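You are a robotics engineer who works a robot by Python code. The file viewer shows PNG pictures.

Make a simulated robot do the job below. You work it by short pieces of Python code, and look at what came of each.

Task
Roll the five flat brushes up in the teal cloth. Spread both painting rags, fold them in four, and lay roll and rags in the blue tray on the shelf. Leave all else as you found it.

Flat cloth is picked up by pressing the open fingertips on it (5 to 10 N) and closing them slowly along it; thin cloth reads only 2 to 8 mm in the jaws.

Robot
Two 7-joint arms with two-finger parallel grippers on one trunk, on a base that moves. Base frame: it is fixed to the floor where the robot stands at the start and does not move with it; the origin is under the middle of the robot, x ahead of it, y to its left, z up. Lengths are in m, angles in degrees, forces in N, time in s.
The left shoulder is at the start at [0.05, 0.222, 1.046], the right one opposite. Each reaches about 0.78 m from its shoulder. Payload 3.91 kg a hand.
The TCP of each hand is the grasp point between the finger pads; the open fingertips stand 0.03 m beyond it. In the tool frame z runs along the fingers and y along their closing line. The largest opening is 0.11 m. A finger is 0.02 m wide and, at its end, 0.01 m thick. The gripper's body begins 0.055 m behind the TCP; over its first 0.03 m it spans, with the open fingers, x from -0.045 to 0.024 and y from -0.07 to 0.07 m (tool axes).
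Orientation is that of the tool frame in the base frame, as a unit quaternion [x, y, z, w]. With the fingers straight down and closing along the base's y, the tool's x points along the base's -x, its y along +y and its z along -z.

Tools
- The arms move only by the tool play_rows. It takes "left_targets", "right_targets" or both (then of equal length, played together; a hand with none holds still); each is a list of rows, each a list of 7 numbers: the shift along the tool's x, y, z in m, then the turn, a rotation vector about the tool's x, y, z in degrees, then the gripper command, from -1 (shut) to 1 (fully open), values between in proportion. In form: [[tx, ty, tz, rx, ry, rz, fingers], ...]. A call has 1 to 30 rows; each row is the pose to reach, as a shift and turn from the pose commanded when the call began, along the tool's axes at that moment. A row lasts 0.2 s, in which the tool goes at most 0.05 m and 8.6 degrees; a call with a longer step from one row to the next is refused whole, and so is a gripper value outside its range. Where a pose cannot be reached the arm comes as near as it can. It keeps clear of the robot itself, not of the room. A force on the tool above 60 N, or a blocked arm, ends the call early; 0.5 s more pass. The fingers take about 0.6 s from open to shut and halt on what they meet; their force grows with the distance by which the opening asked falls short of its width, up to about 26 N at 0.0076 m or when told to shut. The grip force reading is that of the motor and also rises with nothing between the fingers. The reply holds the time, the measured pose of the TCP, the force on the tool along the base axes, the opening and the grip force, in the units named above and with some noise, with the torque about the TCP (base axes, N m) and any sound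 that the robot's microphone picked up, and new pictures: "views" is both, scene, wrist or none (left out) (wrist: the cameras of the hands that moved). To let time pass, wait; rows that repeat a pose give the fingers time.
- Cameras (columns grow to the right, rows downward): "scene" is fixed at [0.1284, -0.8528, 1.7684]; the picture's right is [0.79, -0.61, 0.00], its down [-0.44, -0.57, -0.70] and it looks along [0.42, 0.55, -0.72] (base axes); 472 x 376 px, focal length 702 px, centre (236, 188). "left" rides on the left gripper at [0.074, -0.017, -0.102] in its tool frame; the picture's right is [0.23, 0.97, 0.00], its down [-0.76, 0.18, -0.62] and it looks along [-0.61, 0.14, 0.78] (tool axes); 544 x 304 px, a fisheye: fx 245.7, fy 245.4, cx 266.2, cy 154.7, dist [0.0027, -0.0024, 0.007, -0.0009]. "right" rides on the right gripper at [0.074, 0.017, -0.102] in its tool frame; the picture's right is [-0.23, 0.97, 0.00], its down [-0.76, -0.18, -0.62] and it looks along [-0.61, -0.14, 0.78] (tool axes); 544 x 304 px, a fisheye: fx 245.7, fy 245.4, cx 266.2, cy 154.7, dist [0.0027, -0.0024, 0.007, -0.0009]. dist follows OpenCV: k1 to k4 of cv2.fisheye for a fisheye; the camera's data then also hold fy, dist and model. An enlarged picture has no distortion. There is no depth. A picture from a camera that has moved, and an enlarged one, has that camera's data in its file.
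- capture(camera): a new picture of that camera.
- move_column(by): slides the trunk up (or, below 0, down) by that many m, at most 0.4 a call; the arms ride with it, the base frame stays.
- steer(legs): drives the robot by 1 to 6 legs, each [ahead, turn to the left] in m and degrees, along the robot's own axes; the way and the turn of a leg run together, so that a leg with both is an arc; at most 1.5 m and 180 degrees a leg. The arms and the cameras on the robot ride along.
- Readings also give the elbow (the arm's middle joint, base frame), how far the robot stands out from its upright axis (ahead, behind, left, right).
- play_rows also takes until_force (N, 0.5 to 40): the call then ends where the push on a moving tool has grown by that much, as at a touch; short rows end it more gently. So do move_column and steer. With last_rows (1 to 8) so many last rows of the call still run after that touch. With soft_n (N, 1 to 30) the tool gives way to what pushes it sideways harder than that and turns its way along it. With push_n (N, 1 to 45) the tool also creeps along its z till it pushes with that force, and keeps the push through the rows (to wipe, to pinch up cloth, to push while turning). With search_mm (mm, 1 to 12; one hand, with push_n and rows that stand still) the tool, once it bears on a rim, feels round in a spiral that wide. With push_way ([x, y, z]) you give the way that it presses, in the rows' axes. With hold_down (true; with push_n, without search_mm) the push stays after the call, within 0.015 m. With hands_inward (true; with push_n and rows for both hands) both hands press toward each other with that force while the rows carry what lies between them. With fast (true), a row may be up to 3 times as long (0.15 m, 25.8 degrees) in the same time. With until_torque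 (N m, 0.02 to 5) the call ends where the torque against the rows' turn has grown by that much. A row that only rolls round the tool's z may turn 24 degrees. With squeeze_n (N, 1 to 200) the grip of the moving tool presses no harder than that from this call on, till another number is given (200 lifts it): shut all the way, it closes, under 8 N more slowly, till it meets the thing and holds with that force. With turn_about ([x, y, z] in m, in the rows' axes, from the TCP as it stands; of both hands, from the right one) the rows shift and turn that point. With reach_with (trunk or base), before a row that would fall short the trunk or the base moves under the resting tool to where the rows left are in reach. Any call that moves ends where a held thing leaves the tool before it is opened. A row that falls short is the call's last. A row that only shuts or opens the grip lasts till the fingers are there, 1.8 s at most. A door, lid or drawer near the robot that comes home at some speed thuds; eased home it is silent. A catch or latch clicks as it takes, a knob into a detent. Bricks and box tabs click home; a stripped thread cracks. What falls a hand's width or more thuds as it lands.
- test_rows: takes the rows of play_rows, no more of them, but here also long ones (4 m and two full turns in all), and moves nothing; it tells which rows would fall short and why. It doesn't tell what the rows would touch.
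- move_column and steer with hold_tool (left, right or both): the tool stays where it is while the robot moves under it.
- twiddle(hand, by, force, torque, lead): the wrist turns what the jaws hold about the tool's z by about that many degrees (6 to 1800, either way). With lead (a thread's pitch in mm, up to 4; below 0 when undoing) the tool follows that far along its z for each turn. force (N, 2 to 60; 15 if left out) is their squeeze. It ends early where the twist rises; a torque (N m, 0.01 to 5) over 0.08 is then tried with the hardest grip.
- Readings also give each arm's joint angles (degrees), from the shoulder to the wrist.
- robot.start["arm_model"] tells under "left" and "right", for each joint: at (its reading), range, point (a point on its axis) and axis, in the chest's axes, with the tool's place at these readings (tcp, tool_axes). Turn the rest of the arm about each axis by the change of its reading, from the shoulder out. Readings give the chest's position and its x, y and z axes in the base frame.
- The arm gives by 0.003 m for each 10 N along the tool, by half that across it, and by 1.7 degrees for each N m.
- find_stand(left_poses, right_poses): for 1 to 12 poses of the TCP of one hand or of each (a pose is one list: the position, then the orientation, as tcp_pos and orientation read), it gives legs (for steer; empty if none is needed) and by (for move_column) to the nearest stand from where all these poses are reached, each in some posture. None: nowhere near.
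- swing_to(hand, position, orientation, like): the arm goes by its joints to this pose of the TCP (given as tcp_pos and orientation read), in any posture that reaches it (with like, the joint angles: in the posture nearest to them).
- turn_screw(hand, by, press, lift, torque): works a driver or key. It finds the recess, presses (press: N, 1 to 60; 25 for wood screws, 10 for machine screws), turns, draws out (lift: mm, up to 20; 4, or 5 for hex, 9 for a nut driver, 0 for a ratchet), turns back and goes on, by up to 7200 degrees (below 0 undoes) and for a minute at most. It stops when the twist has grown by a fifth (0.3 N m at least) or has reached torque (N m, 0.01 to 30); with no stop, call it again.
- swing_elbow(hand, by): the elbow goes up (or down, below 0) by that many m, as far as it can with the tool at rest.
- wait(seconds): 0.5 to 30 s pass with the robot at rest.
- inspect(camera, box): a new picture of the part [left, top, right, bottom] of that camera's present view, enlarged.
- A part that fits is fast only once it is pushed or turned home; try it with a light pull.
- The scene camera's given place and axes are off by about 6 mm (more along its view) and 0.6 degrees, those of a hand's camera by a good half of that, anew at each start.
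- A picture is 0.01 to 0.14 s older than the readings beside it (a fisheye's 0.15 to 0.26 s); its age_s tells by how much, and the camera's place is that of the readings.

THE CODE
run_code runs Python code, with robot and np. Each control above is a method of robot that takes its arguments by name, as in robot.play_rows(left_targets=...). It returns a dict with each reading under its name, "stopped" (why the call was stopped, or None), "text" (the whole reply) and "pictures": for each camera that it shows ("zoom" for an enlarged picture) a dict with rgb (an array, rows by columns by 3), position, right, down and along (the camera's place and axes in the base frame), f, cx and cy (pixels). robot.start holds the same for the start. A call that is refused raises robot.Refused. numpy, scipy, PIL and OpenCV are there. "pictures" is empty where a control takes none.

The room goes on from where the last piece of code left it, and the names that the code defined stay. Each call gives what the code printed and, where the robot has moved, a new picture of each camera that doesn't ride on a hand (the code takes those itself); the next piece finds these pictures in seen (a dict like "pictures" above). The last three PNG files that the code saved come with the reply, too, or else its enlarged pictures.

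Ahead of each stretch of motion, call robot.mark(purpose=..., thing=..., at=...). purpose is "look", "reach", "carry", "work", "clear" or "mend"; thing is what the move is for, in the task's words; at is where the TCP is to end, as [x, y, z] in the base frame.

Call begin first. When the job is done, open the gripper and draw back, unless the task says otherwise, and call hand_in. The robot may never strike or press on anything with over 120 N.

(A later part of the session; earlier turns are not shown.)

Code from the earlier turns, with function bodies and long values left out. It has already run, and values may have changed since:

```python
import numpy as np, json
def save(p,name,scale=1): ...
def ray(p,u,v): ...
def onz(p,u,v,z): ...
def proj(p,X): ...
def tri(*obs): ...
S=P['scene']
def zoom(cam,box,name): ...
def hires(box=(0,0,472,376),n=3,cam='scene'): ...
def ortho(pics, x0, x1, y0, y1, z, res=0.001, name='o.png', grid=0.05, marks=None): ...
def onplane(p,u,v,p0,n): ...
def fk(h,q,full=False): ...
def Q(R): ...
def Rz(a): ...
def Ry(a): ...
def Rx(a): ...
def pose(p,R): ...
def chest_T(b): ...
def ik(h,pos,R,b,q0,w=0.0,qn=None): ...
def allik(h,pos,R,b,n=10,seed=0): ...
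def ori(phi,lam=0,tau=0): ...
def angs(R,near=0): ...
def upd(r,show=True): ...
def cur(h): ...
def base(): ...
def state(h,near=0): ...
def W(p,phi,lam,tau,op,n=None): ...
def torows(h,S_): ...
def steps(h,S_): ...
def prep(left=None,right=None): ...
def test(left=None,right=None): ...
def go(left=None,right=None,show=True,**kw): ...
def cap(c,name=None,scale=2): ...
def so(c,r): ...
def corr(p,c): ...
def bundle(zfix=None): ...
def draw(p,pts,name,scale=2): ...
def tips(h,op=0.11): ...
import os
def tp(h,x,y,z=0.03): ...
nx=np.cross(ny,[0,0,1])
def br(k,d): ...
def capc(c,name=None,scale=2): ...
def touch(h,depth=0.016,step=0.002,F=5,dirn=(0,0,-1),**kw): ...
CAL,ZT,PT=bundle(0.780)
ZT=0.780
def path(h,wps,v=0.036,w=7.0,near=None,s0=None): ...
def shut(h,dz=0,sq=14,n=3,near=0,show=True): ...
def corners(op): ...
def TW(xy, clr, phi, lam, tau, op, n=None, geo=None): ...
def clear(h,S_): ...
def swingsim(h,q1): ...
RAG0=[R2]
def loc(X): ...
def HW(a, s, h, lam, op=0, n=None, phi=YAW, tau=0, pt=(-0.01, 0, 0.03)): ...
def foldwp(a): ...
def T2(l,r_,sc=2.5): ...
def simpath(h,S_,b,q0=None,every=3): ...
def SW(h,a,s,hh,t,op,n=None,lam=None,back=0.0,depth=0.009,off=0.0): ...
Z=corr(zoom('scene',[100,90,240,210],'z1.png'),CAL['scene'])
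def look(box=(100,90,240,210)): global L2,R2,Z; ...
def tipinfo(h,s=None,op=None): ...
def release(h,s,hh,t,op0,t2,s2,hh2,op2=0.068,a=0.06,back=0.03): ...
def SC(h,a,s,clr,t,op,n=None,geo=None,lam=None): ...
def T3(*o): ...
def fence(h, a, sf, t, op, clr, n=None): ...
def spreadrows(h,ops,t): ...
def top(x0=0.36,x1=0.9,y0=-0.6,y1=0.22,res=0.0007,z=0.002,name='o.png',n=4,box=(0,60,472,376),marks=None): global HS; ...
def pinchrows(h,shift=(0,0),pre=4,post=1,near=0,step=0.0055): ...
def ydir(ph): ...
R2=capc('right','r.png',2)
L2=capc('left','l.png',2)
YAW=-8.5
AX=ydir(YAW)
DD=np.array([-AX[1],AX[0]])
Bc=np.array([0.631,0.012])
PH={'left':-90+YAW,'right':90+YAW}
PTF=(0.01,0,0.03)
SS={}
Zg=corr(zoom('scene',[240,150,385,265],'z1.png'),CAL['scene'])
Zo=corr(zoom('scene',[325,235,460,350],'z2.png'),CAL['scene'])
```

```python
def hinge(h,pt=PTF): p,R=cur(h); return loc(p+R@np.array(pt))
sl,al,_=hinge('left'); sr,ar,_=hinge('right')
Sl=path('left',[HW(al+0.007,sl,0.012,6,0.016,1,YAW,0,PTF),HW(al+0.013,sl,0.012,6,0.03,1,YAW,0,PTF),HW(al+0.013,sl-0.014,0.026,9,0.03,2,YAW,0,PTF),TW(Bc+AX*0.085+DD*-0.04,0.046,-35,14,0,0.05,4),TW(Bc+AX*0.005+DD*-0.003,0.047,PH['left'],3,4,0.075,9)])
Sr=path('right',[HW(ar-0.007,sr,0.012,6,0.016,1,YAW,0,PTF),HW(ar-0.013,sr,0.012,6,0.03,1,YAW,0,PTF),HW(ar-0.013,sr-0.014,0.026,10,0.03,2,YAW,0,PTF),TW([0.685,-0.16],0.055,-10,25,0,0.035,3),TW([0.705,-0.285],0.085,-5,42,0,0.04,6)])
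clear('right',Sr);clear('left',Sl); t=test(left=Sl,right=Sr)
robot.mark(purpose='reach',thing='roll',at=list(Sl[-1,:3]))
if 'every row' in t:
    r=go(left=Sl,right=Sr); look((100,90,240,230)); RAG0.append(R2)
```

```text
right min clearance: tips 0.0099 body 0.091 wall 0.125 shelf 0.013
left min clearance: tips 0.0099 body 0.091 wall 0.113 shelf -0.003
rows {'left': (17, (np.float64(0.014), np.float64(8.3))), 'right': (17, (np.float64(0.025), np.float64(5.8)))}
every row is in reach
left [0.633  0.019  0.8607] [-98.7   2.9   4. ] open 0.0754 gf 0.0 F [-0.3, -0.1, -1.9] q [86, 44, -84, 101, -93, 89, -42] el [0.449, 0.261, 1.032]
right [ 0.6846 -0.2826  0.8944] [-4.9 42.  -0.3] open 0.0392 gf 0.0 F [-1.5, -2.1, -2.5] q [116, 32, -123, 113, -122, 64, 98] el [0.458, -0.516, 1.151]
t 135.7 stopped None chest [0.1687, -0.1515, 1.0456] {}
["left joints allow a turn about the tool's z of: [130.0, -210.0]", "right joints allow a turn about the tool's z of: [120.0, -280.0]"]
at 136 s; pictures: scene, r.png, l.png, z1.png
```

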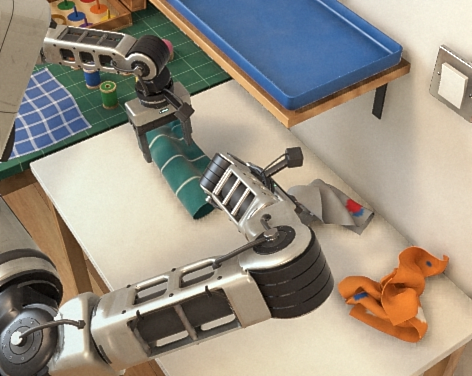

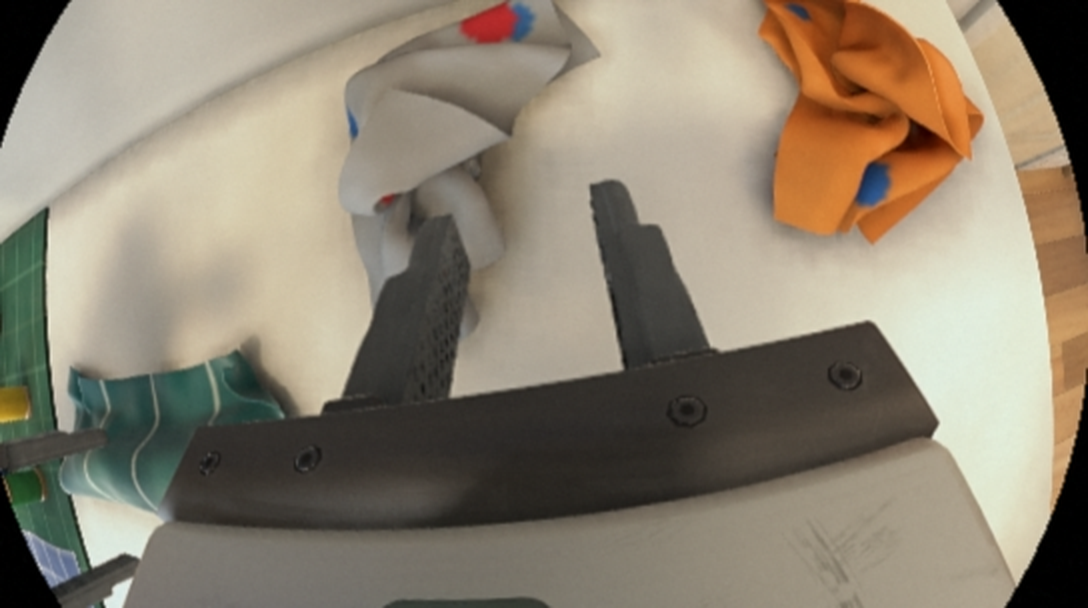

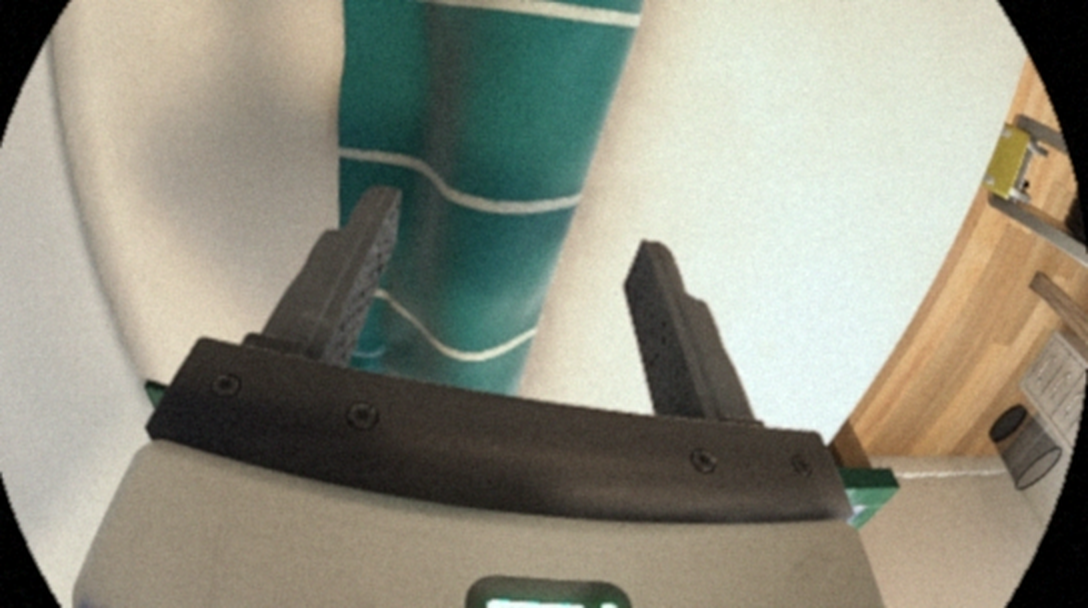

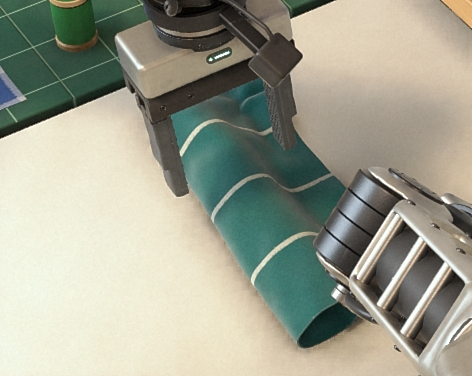

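```python
Z3=corr(zoom('scene',[150,130,230,225],'z3.png'),CAL['scene'])
for u,v,h in [(582,198,.008),(640,20,.008),(537,332,.008),(340,152,.002),(420,166,.004),(490,208,.03),(465,355,.035),(378,292,.004),(343,30,.002)]: print(u,v,loc(onz(L2,u/2,v/2,ZT+h)))
print('top mid',T3((L2,492/2,208/2),(Z,258,177)),'top left',T3((L2,465/2,355/2),(Z,215,122)))
print('front',loc(onz(Z,213,224,ZT+.004)),loc(onz(Z,253,288,ZT+.004)),loc(onz(Z,302,347,ZT+.004)),'valley',loc(onz(Z,295,190,ZT+.004)),'end',loc(onz(Z,331,175,ZT+.002)))
print(loc(onz(R2,72/2,368/2,ZT+.004)),loc(onz(R2,238/2,350/2,ZT+.004)),loc(onz(R2,153/2,376/2,ZT+.002)),loc(onz(R2,208/2,363/2,ZT+.002)))
```

```text
582 198 [0.0194 0.0031 0.008 ]
640 20 [ 0.0211 -0.0691  0.008 ]
537 332 [0.0176 0.0717 0.008 ]
340 152 [-0.0818  0.0071  0.002 ]
420 166 [-0.0461  0.0062  0.004 ]
490 208 [-0.0139  0.0064  0.03  ]
465 355 [-0.0121  0.0709  0.035 ]
378 292 [-0.0593  0.0717  0.004 ]
343 30 [-0.0858 -0.0438  0.002 ]
top mid (array([-0.0163,  0.0005,  0.0366]), [0.0042, 0.0042]) top left (array([-0.0122,  0.0551,  0.0503]), [0.0018, 0.0018])
front [0.0183 0.0005 0.004 ] [ 0.0213 -0.0719  0.004 ] [ 0.0166 -0.1388  0.004 ] valley [-0.0503  0.0024  0.004 ] end [-0.0822  0.0052  0.002 ]
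[-0.094   0.1311  0.004 ] [-0.0941 -0.088   0.004 ] [-0.0825  0.005   0.002 ] [-0.0881 -0.0575  0.002 ]
at 136 s; pictures: z3.png
```

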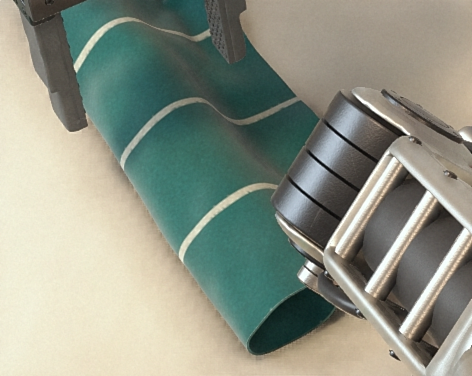

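```python
gc=Bc+AX*0.004+DD*-0.012
Sl=path('left',[TW(gc,0.025,PH['left'],0,0,0.08,2),TW(gc,0.003,PH['left'],0,0,0.078,3)])
e=Sl[-1].copy(); e[6]=0.06; e2=e.copy(); e2[6]=0
Sl=np.r_[Sl,[e,e2,e2,e2]]
robot.mark(purpose='reach',thing='roll',at=list(Sl[-1,:3]))
r=go(left=Sl,squeeze_n=8); look((110,100,250,230))
```

```text
left [0.6435 0.0138 0.8139] [-98.5   0.2   0.1] open 0.0344 gf 6.9 F [0.2, -1.0, 0.0] q [82, 39, -87, 94, -96, 88, -43] el [0.463, 0.24, 1.014]
right [ 0.6846 -0.2826  0.8944] [-4.9 42.  -0.3] open 0.0392 gf 0.0 F [-0.9, -1.5, -1.9] q [116, 32, -123, 113, -122, 64, 98] el [0.458, -0.516, 1.151]
t 141.0 stopped None chest [0.1686, -0.1515, 1.0456] {}
["left joints allow a turn about the tool's z of: [130.0, -210.0]"]
at 141 s; pictures: scene, r.png, l.png, z1.png
```

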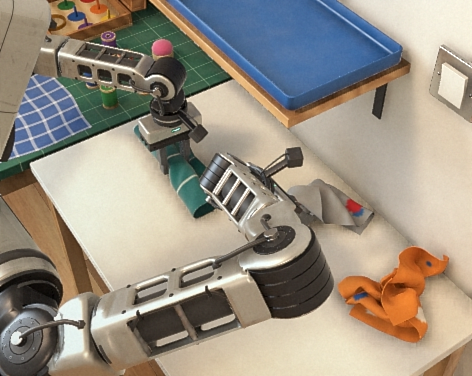

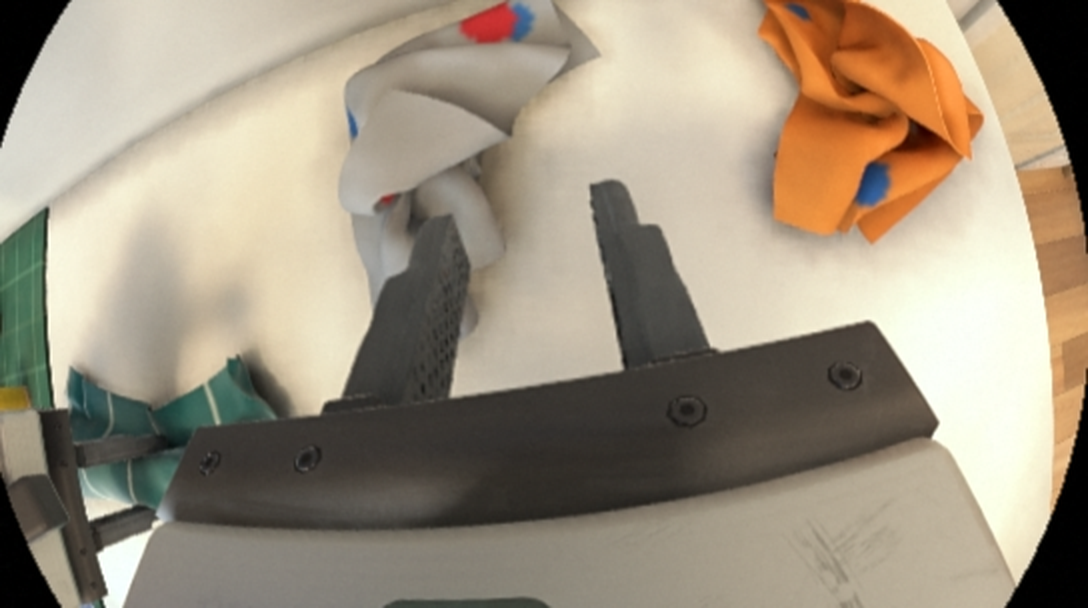

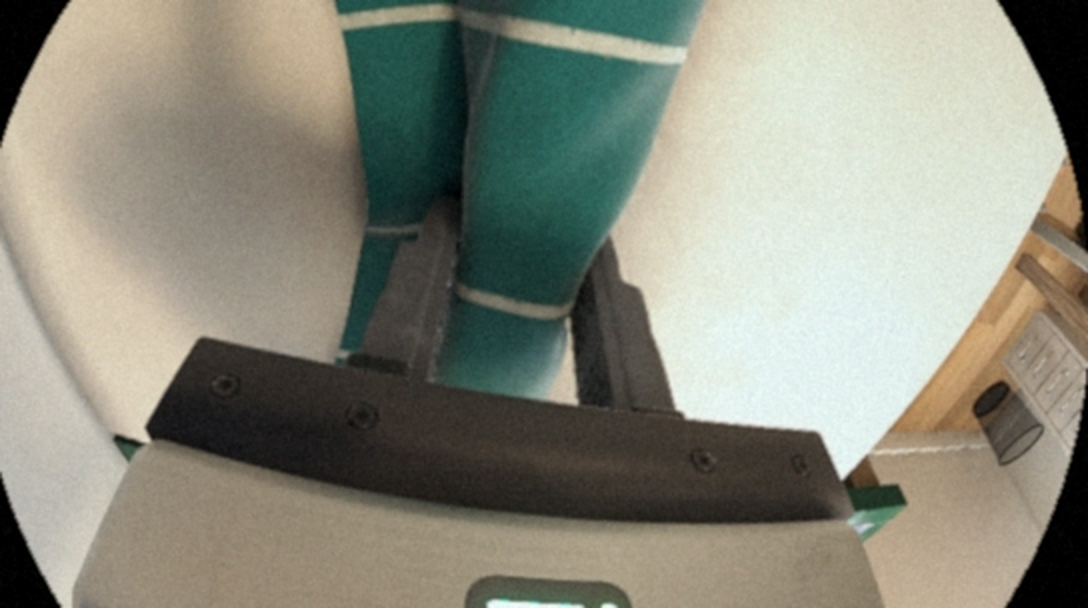

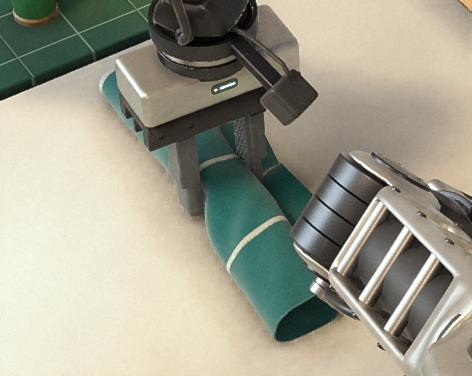

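```python
Sl=path('left',[TW(gc+DD*0.008,0.022,PH['left'],0,0,0,3),TW(gc+DD*0.04,0.062,PH['left']+1,0,0,0,5)])
clear('left',Sl)
robot.mark(purpose='work',thing='roll',at=[0.765,0.01,0.814])
r=go(left=Sl); look((100,90,250,230))
Z2=corr(zoom('right',[0,150,170,290],'z2.png'),CAL['right']); os.remove('r.png')
```

```text
left min clearance: tips 0.0094 body 0.094 wall 0.202 shelf 0.004
left [0.6037 0.0203 0.8712] [-97.4   0.1  -0.1] open 0.034 gf 6.4 F [-0.7, -0.5, -3.0] q [87, 44, -84, 105, -91, 95, -36] el [0.448, 0.2619, 1.037]
right [ 0.6847 -0.2826  0.8943] [-4.9 42.  -0.3] open 0.0392 gf 0.1 F [-0.9, -1.5, -1.8] q [116, 32, -123, 113, -122, 64, 98] el [0.458, -0.516, 1.151]
t 143.1 stopped None chest [0.1688, -0.1514, 1.0456] {}
["left joints allow a turn about the tool's z of: [130.0, -200.0]"]
at 144 s; pictures: scene, l.png, z1.png, z2.png
```

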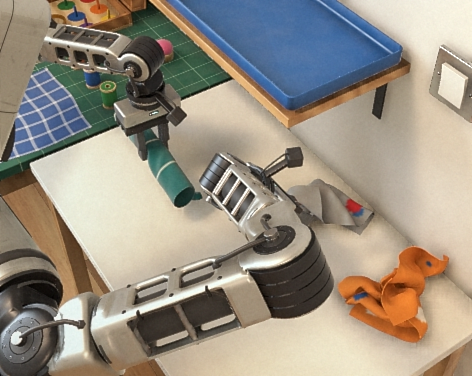

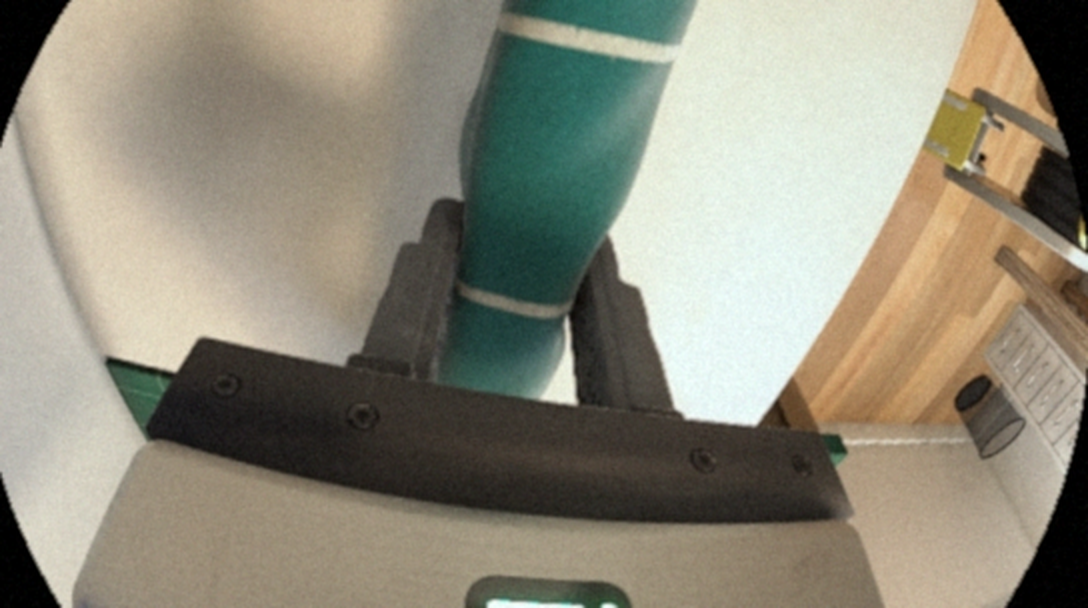

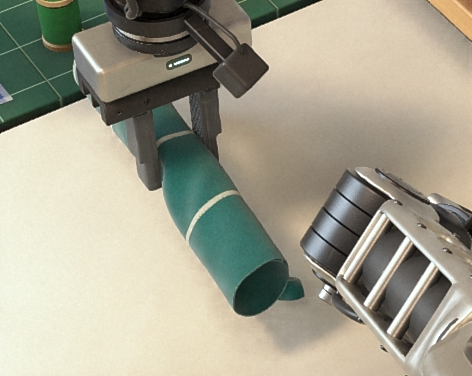

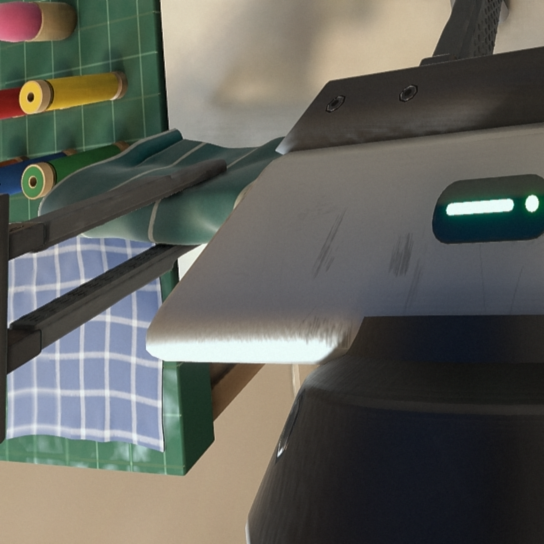

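```python
Z3=corr(zoom('scene',[160,170,215,220],'z3.png'),CAL['scene'])
Z2=corr(zoom('right',[10,170,110,260],'z2.png'),CAL['right'])
def shelfclr(h,S_,r=0.036):
    m=9
    for s in S_:
        wr=s[:3]-ori(*s[3:6])[:,2]*0.19
        dx=max(0,-(wr-np.array([0.651,-0.299,0]))@nx); dx2=max(0,-(wr-np.array([0.6657,-0.2834,0]))@nx); dy=max(0,-0.30-wr[1])
        for d,zl,zh in ((dx,1.10,1.15),(dx2,1.083,1.135)):
            m=min(m,np.sqrt(d**2+dy**2+max(0,zl-wr[2],wr[2]-zh)**2)-r)
    print(h,'wrist-shelf %.3f'%m); return m
c0=gc+DD*0.04; ph=-94.5
wp=[TW(c0+DD*0.025,0.058,-97,0,-14,0,3,geo=0.034),TW(c0+DD*0.03,0.048,-97,0,-28,0,3,geo=0.034),TW(c0+DD*0.005,0.026,-96,0,-28,0,3,geo=0.034),TW([0.65,0.018],0.014,-95,0,-20,0,4,geo=0.034),TW([0.725,0.014],0.008,ph,0,-4,0,4,geo=0.034),TW([0.76,0.012],0.004,ph,0,0,0,3,geo=0.034)]
Sl=path('left',wp); shelfclr('left',Sl); t=test(left=Sl)
```

```text
left wrist-shelf 0.011
rows {'left': (20, (np.float64(0.018), np.float64(5.7)))}
every row is in reach
at 144 s; pictures: scene, z3.png, z2.png
```

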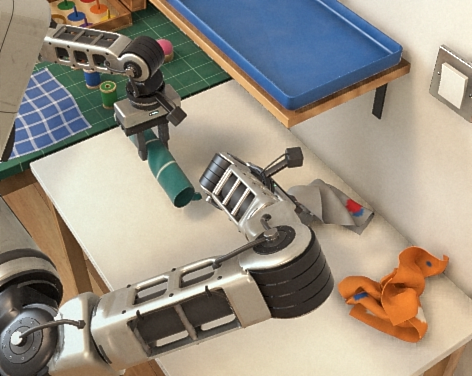

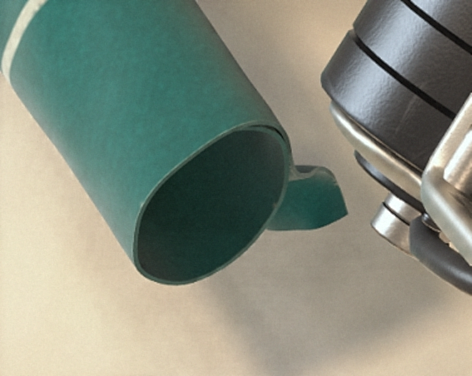

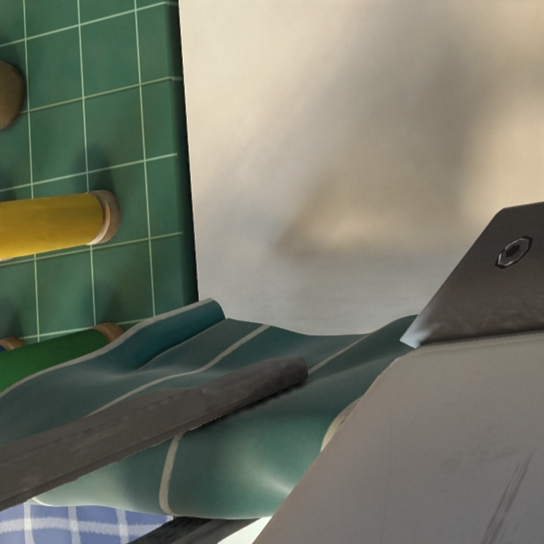

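```python
r=go(left=Sl); look((130,70,290,220))
```

```text
left [0.7599 0.0114 0.8216] [-94.5   0.1   0.2] open 0.0311 gf 7.6 F [-2.5, -1.4, 11.4] q [90, 19, -98, 51, -85, 83, -62] el [0.508, 0.148, 1.041]
right [ 0.6838 -0.2827  0.8949] [-4.9 42.1 -0.3] open 0.0392 gf 0.1 F [-1.7, -3.4, -1.2] q [116, 32, -123, 113, -122, 64, 98] el [0.457, -0.516, 1.15]
t 148.8 stopped None chest [0.1676, -0.1516, 1.0432] {}
["left joints allow a turn about the tool's z of: [110.0, -230.0]"]
at 149 s; pictures: scene, r.png, l.png, z1.png
```

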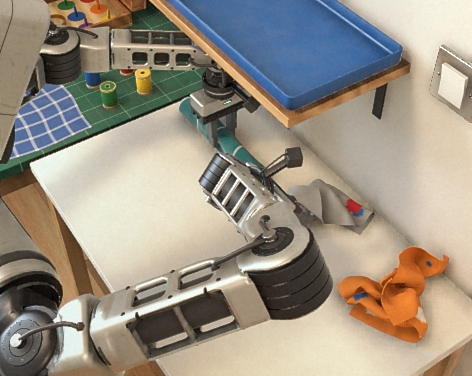

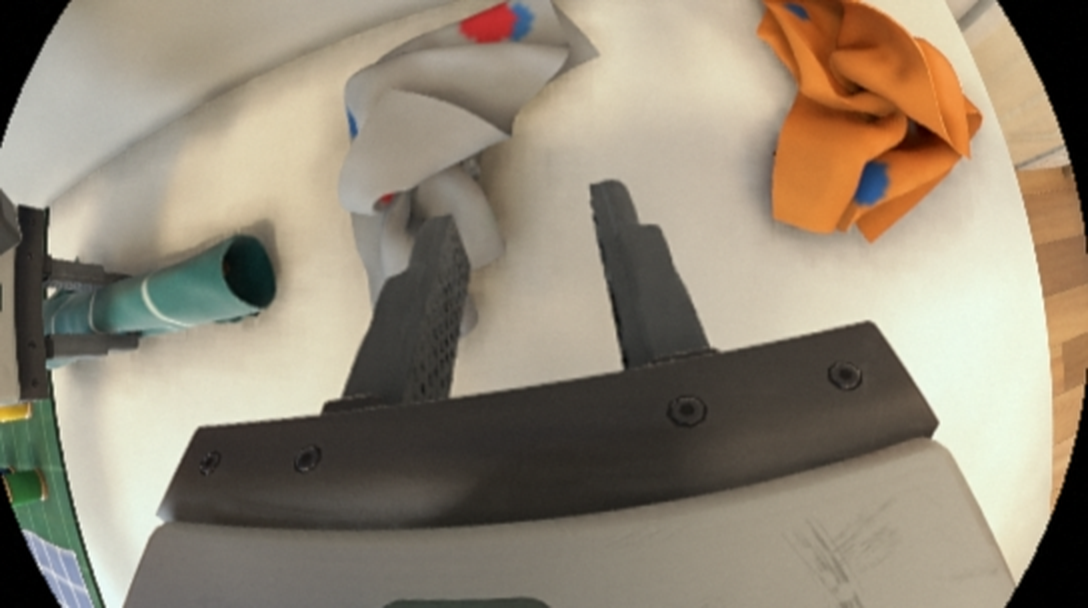

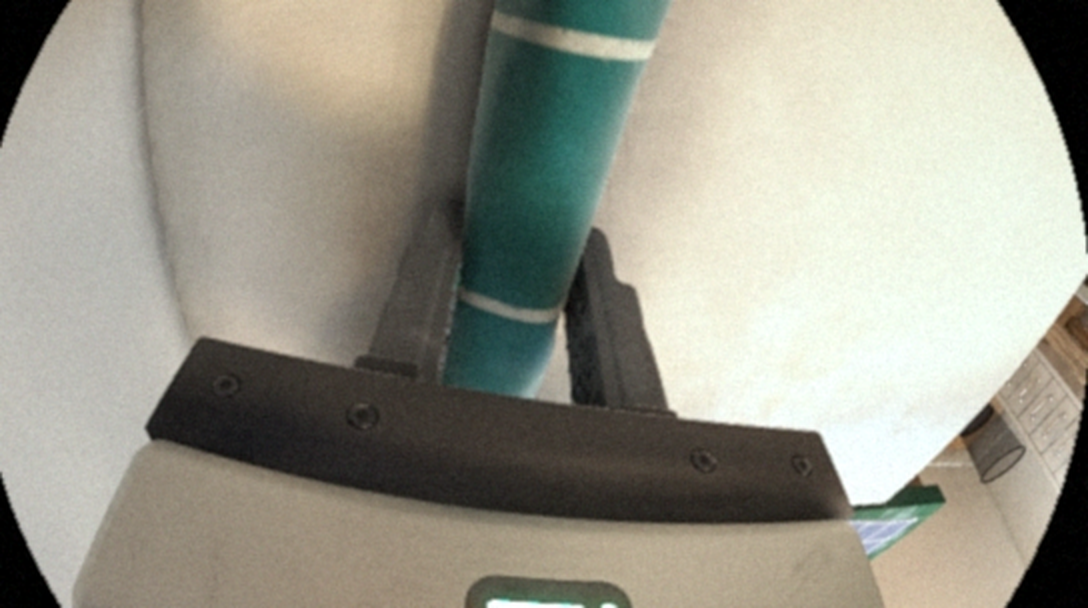

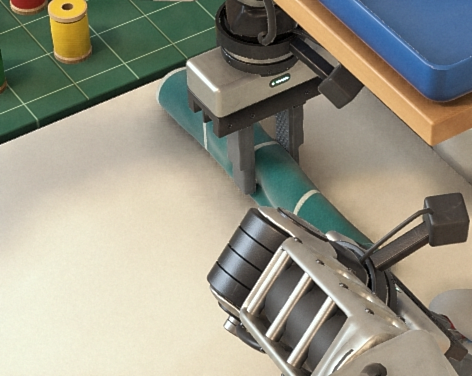

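```python
print(len(RAG0),[p['position'] for p in RAG0])
A0=RAG0[0]
def TT(*o):
    X,e=tri(*[(p,u/s,v/s) for p,u,v,s in o]); return X,e
print('G3',TT((R2,390,90,2),(A0,65,210,2.5),(Zg,515,242,2)))
print('kink',TT((R2,510,135,2),(A0,265,248,2.5),(Zg,542,472,2)))
print('G2',TT((R2,599,55,2),(A0,500,8,2.5),(Zg,783,556,2)))
print('tip',TT((R2,345,205,2),(A0,105,405,2.5),(Zg,315,290,2)))
print('O3',TT((R2,970,159,2),(A0,1180,455,2.5),(Zo,483,593,2)))
print('O1',TT((R2,874,246,2),(Zo,190,523,2)))
Z1=corr(zoom('right',[155,0,315,150],'z1.png'),CAL['right']); save(Z1,'z1.png',1.6)
Z2=corr(zoom('right',[370,0,510,135],'z2.png'),CAL['right']); save(Z2,'z2.png',1.6)
Z3=corr(zoom('right',[90,105,150,170],'z3.png'),CAL['right'])
```

```text
3 [array([ 0.7793, -0.3794,  0.9235]), array([ 0.6883, -0.297 ,  0.9244]), array([ 0.6693, -0.2969,  1.0129])]
G3 (array([ 0.7942, -0.2376,  0.8331]), [0.0011, 0.0017, 0.002])
kink (array([ 0.7664, -0.2811,  0.8031]), [0.0014, 0.0045, 0.0058])
G2 (array([ 0.8107, -0.337 ,  0.7779]), [0.0012, 0.0015, 0.0013])
tip (array([ 0.7445, -0.21  ,  0.8276]), [0.007, 0.0053, 0.0023])
O3 (array([ 0.6959, -0.513 ,  0.8092]), [0.0051, 0.0103, 0.0077])
O1 (array([ 0.6736, -0.4489,  0.7787]), [0.0011, 0.0011])
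at 149 s; pictures: z1.png, z2.png, z3.png
```

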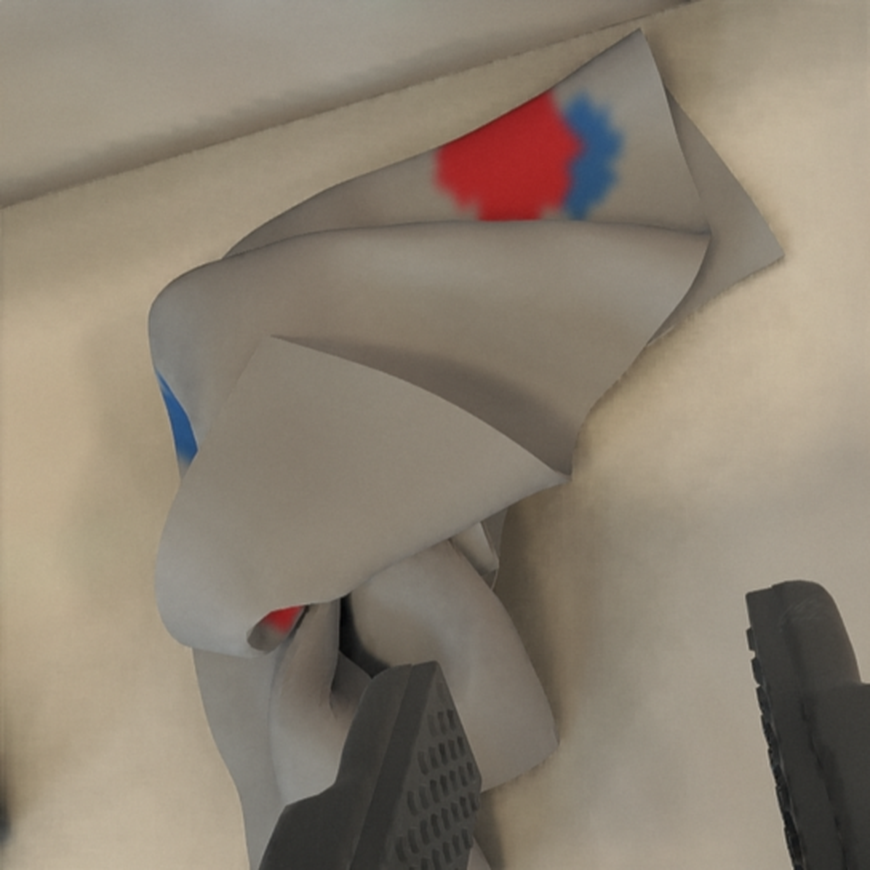

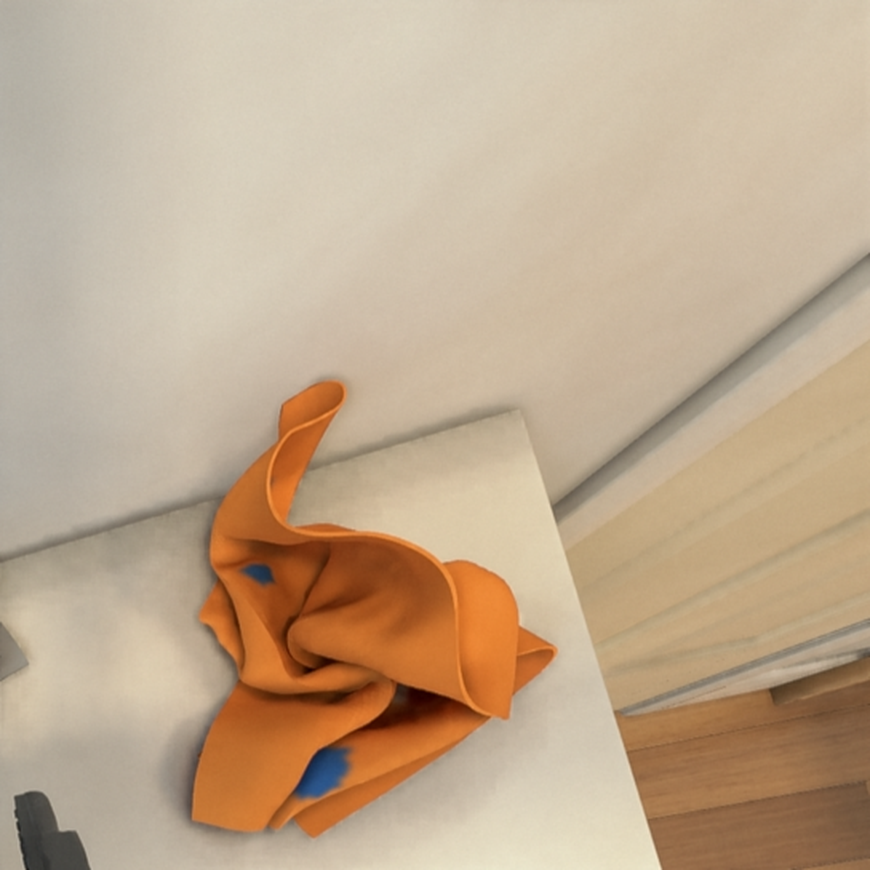

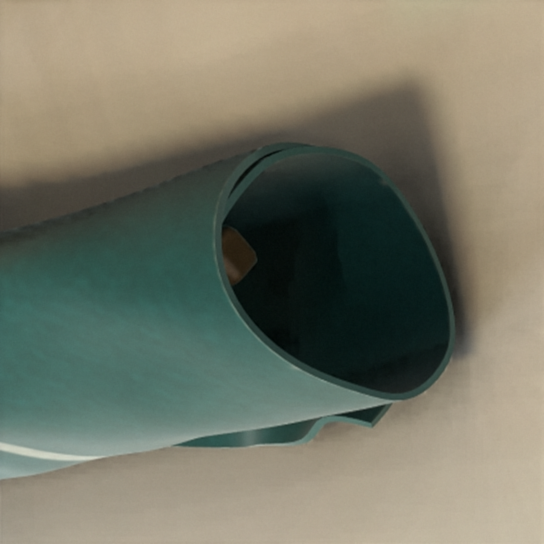

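```python
p=cur('left')[0]; G1=np.array([0.6725,-0.1865])
pg=G1+np.array([0.025,-0.0075])
wl=[W(p+[0,0,0.006],-94.5,0,0,0.062,1),W(p+[0,0,0.006],-94.5,0,0,0.066,1),TW([0.76,0.0],0.04,-94.5,20,0,0.066,3),TW([0.755,-0.04],0.06,-92,32,0,0.06,3),TW([0.71,-0.13],0.052,-90,26,0,0.035,4),TW(pg+[0,0.005],0.022,-90,8,0,0.028,4),TW(pg,0.005,-90,2,0,0.028,3)]
Sl=path('left',wl); Sl[0,6]=0.062
Sr=path('right',[TW([0.64,-0.35],0.10,25,50,0,0.05,5),TW([0.57,-0.38],0.12,70,58,0,0.06,7)])
shelfclr('left',Sl); shelfclr('right',Sr); clear('left',Sl); t=test(left=Sl,right=Sr)
```

```text
left wrist-shelf 0.013
right wrist-shelf 0.095
left min clearance: tips 0.0050 body 0.089 wall 0.086 shelf 0.007
rows {'left': (19, (np.float64(0.03), np.float64(8.2))), 'right': (19, (np.float64(0.024), np.float64(6.7)))}
every row is in reach
at 149 s; pictures: scene
```

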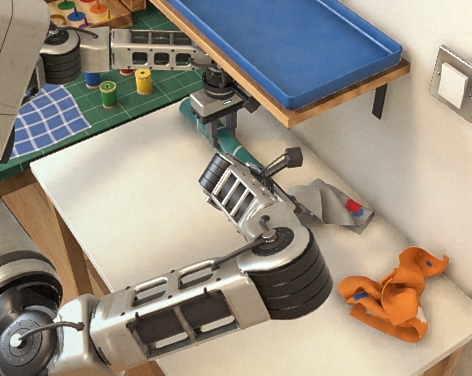

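```python
wl[0]=W(p,-94.5,0,0,0.062,1); wl[1]=W(p,-94.5,0,0,0.066,1)
Sl=path('left',wl); Sl[0,6]=0.062; Sl[:,2]+=0.0072
robot.mark(purpose='reach',thing='grey painting rag',at=[*pg,0.812])
r=go(left=Sl,right=Sr,squeeze_n=14); look((150,80,300,220))
```

```text
left [ 0.6971 -0.1924  0.8147] [-90.2   1.7  -0.2] open 0.0281 gf 0.0 F [-0.8, -0.9, -1.8] q [90, -3, -100, 52, -83, 81, -36] el [0.5149, 0.034, 1.041]
right [ 0.5626 -0.404   0.9246] [69.9 57.8  0.2] open 0.0603 gf 0.0 F [-0.2, -5.0, -2.1] q [113, 88, -117, 116, -42, 48, -64] el [0.244, -0.671, 1.047]
t 153.1 stopped None chest [0.1686, -0.1514, 1.0454] {}
["left joints allow a turn about the tool's z of: [130.0, -210.0]", "right joints allow a turn about the tool's z of: [230.0, -100.0]"]
at 153 s; pictures: scene, r.png, l.png, z1.png
```

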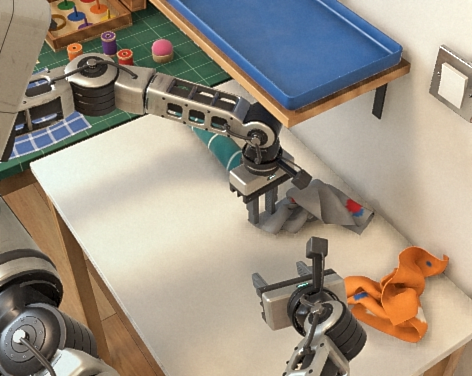

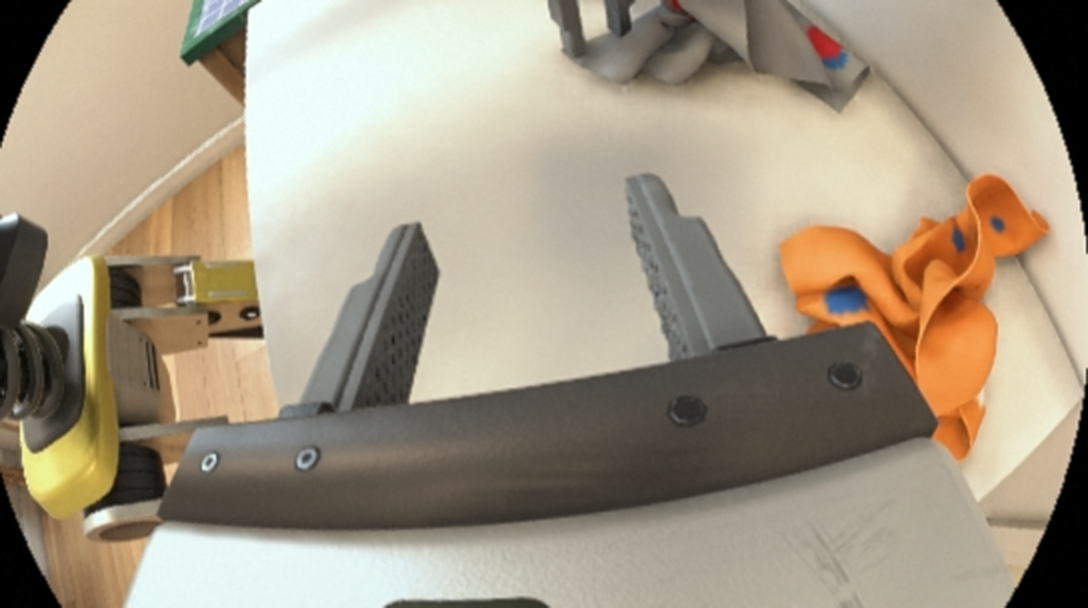

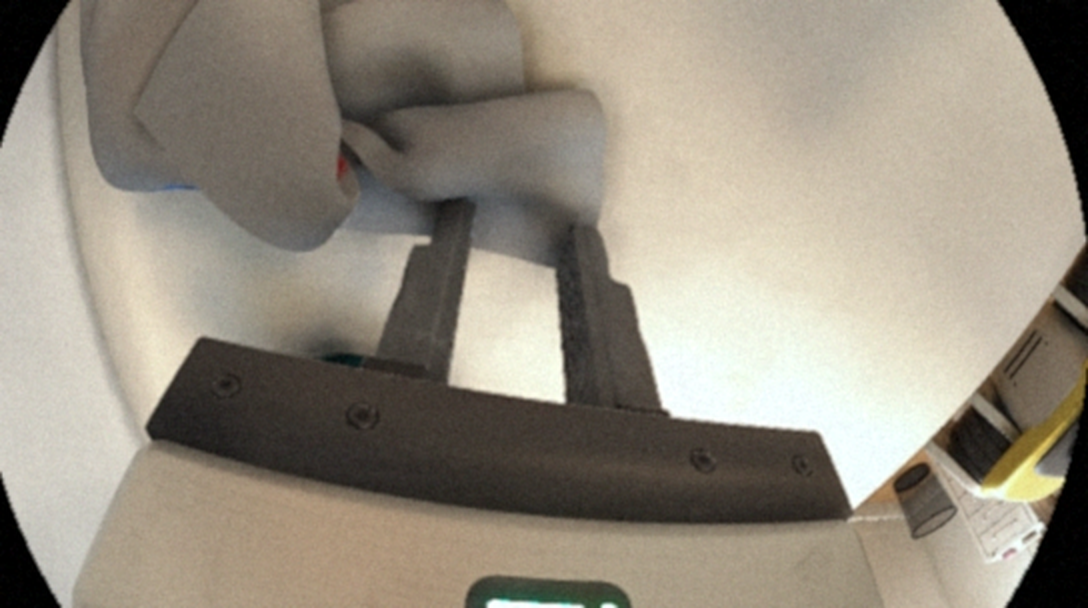

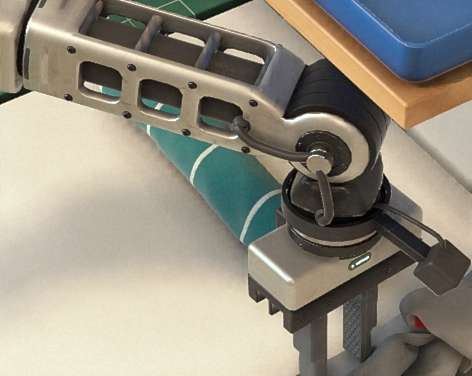

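```python
r=go(left=pinchrows('left',(0.004,0),near=-90),push_n=6,squeeze_n=14)
L2=capc('left','l.png',2)
wl=[TW([0.672,-0.195],0.022,-90,6,7,0,2),TW([0.605,-0.195],0.09,-88,16,10,0,3),TW([0.555,-0.175],0.22,-85,32,3,0,4),TW([0.545,-0.16],0.33,-85,43,0,0,4),TW([0.545,-0.16],0.355,-85,45,0,0,2)]
Sl=path('left',wl); shelfclr('left',Sl); t=test(left=Sl)
```

```text
left [ 0.7008 -0.1933  0.8119] [-90.2   1.8   0.2] open 0.002 gf 25.9 F [-2.3, -1.0, 7.5] q [89, -4, -100, 50, -83, 81, -37] el [0.515, 0.03, 1.038]
right [ 0.5621 -0.404   0.9249] [69.8 57.9  0.2] open 0.0603 gf 0.2 F [-0.4, -4.7, -1.7] q [113, 88, -117, 116, -42, 48, -64] el [0.244, -0.671, 1.047]
t 155.5 stopped None chest [0.168, -0.1514, 1.0454] {}
["left joints allow a turn about the tool's z of: [130.0, -210.0]"]
left wrist-shelf 0.032
rows {'left': (15, (np.float64(0.037), np.float64(4.8)))}
every row is in reach
at 156 s; pictures: scene, l.png
```

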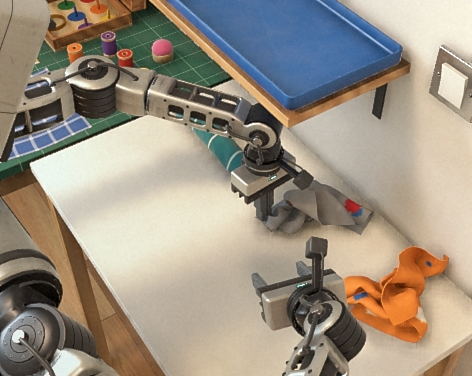

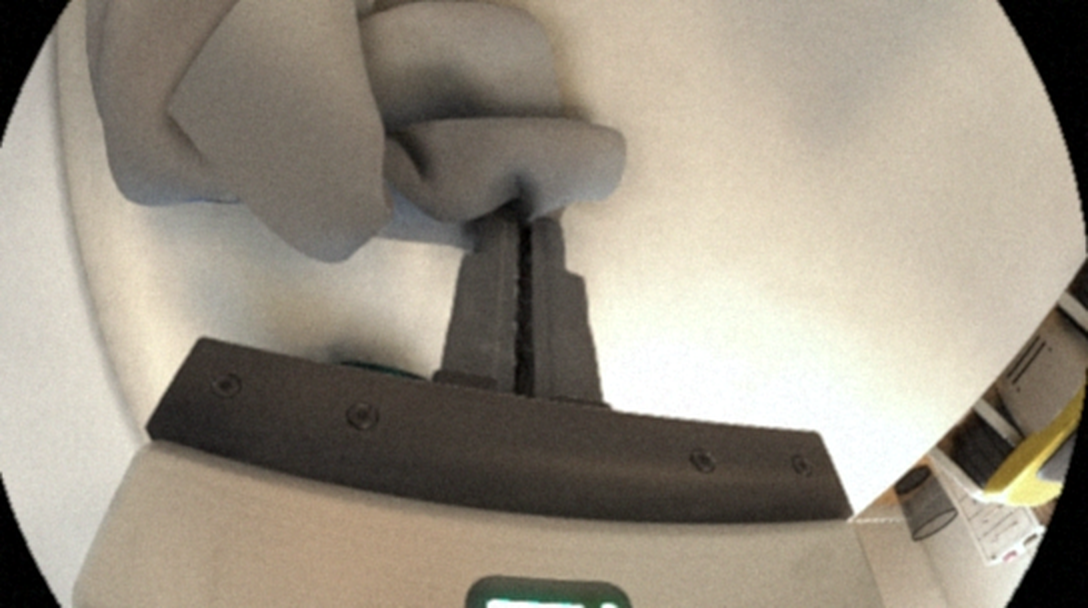

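```python
robot.mark(purpose='work',thing='grey painting rag',at=list(Sl[-1,:3]))
r=go(left=Sl); look((110,40,330,290))
```

```text
left [ 0.5456 -0.1386  1.1603] [-85.   44.7  -0.2] open 0.0022 gf 13.3 F [1.2, -2.4, -1.8] q [110, 35, -66, 99, -57, 77, -8] el [0.456, 0.225, 1.14]
right [ 0.5626 -0.4041  0.9245] [69.8 57.8  0.2] open 0.0603 gf 0.0 F [-1.7, -4.4, -2.1] q [113, 88, -117, 116, -42, 49, -63] el [0.244, -0.671, 1.046]
t 158.9 stopped None chest [0.1686, -0.1515, 1.0445] {}
["left joints allow a turn about the tool's z of: [170.0, -230.0]"]
at 160 s; pictures: scene, r.png, l.png, z1.png
```

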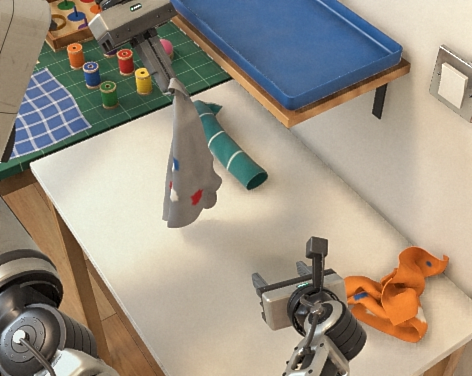

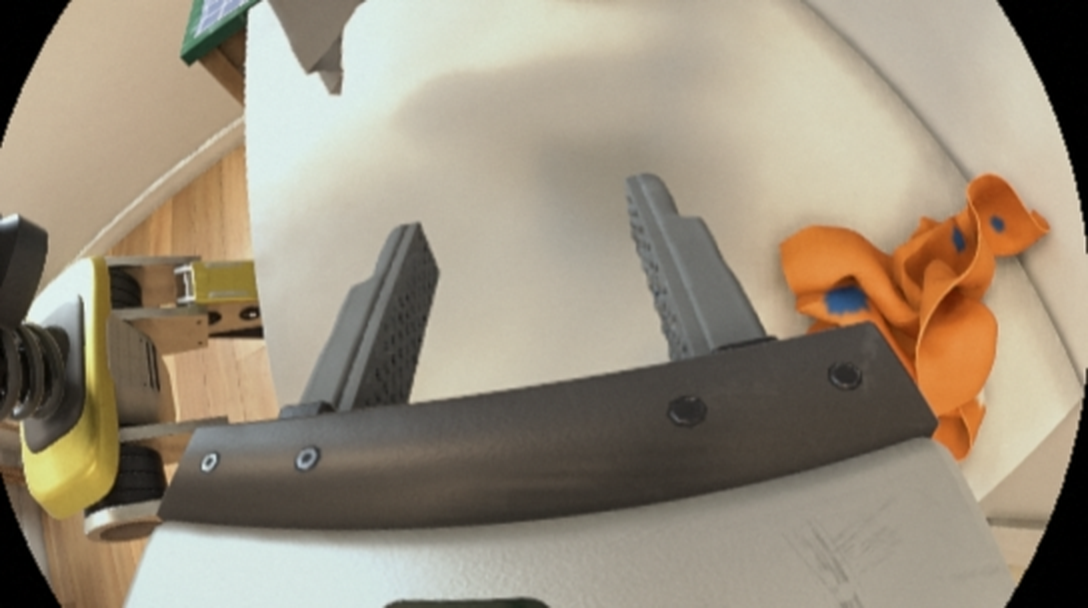

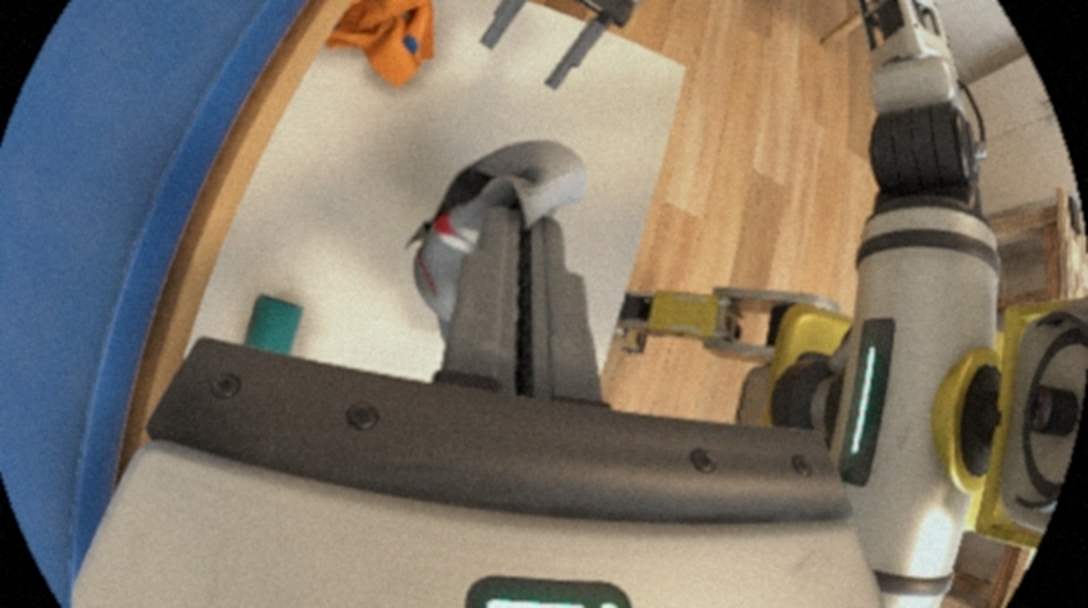

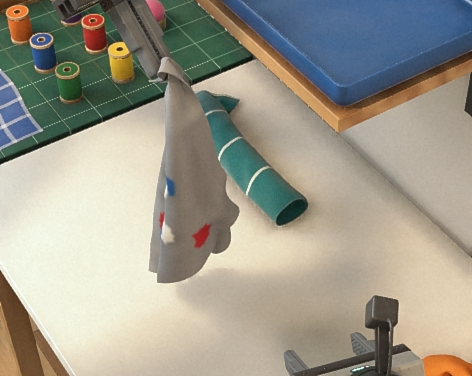

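```python
LS=L2
Z1=corr(zoom('scene',[150,130,250,235],'z1.png'),CAL['scene']); save(Z1,'z1.png',2)
Z2=corr(zoom('left',[185,55,315,185],'z2.png'),CAL['left']); save(Z2,'z2.png',1.4)
Z3=corr(zoom('scene',[185,90,275,195],'z3.png'),CAL['scene']); save(Z3,'z3.png',1.6)
# shelf front edge: planes from two cameras
def plane(p,a,b):
    o,d1=ray(p,*a);_,d2=ray(p,*b);n=np.cross(d1,d2);return o,n/np.linalg.norm(n)
Sc=corr(S,CAL['scene'])
o,n=plane(Sc,(722/2.5,293/2.5),(395/2.5,0))
for u,v in ((345,3),(262,150),(196,335)): print('shelf top front edge',onplane(LS,u/2,v/2,o,n))
o,n=plane(Sc,(712/2.5,243/2.5),(437/2.5,0))
for u,v in ((268,8),(190,150),(118,335)): print('tray rim',onplane(LS,u/2,v/2,o,n))
```

```text
shelf top front edge [ 0.6116 -0.1993  1.1821]
shelf top front edge [ 0.6138 -0.1529  1.1836]
shelf top front edge [ 0.6108 -0.1092  1.192 ]
tray rim [ 0.7055 -0.266   1.0806]
tray rim [ 0.5981 -0.1352  1.2326]
tray rim [ 0.6121 -0.1076  1.2173]
at 164 s; pictures: z1.png, z2.png, z3.png
```

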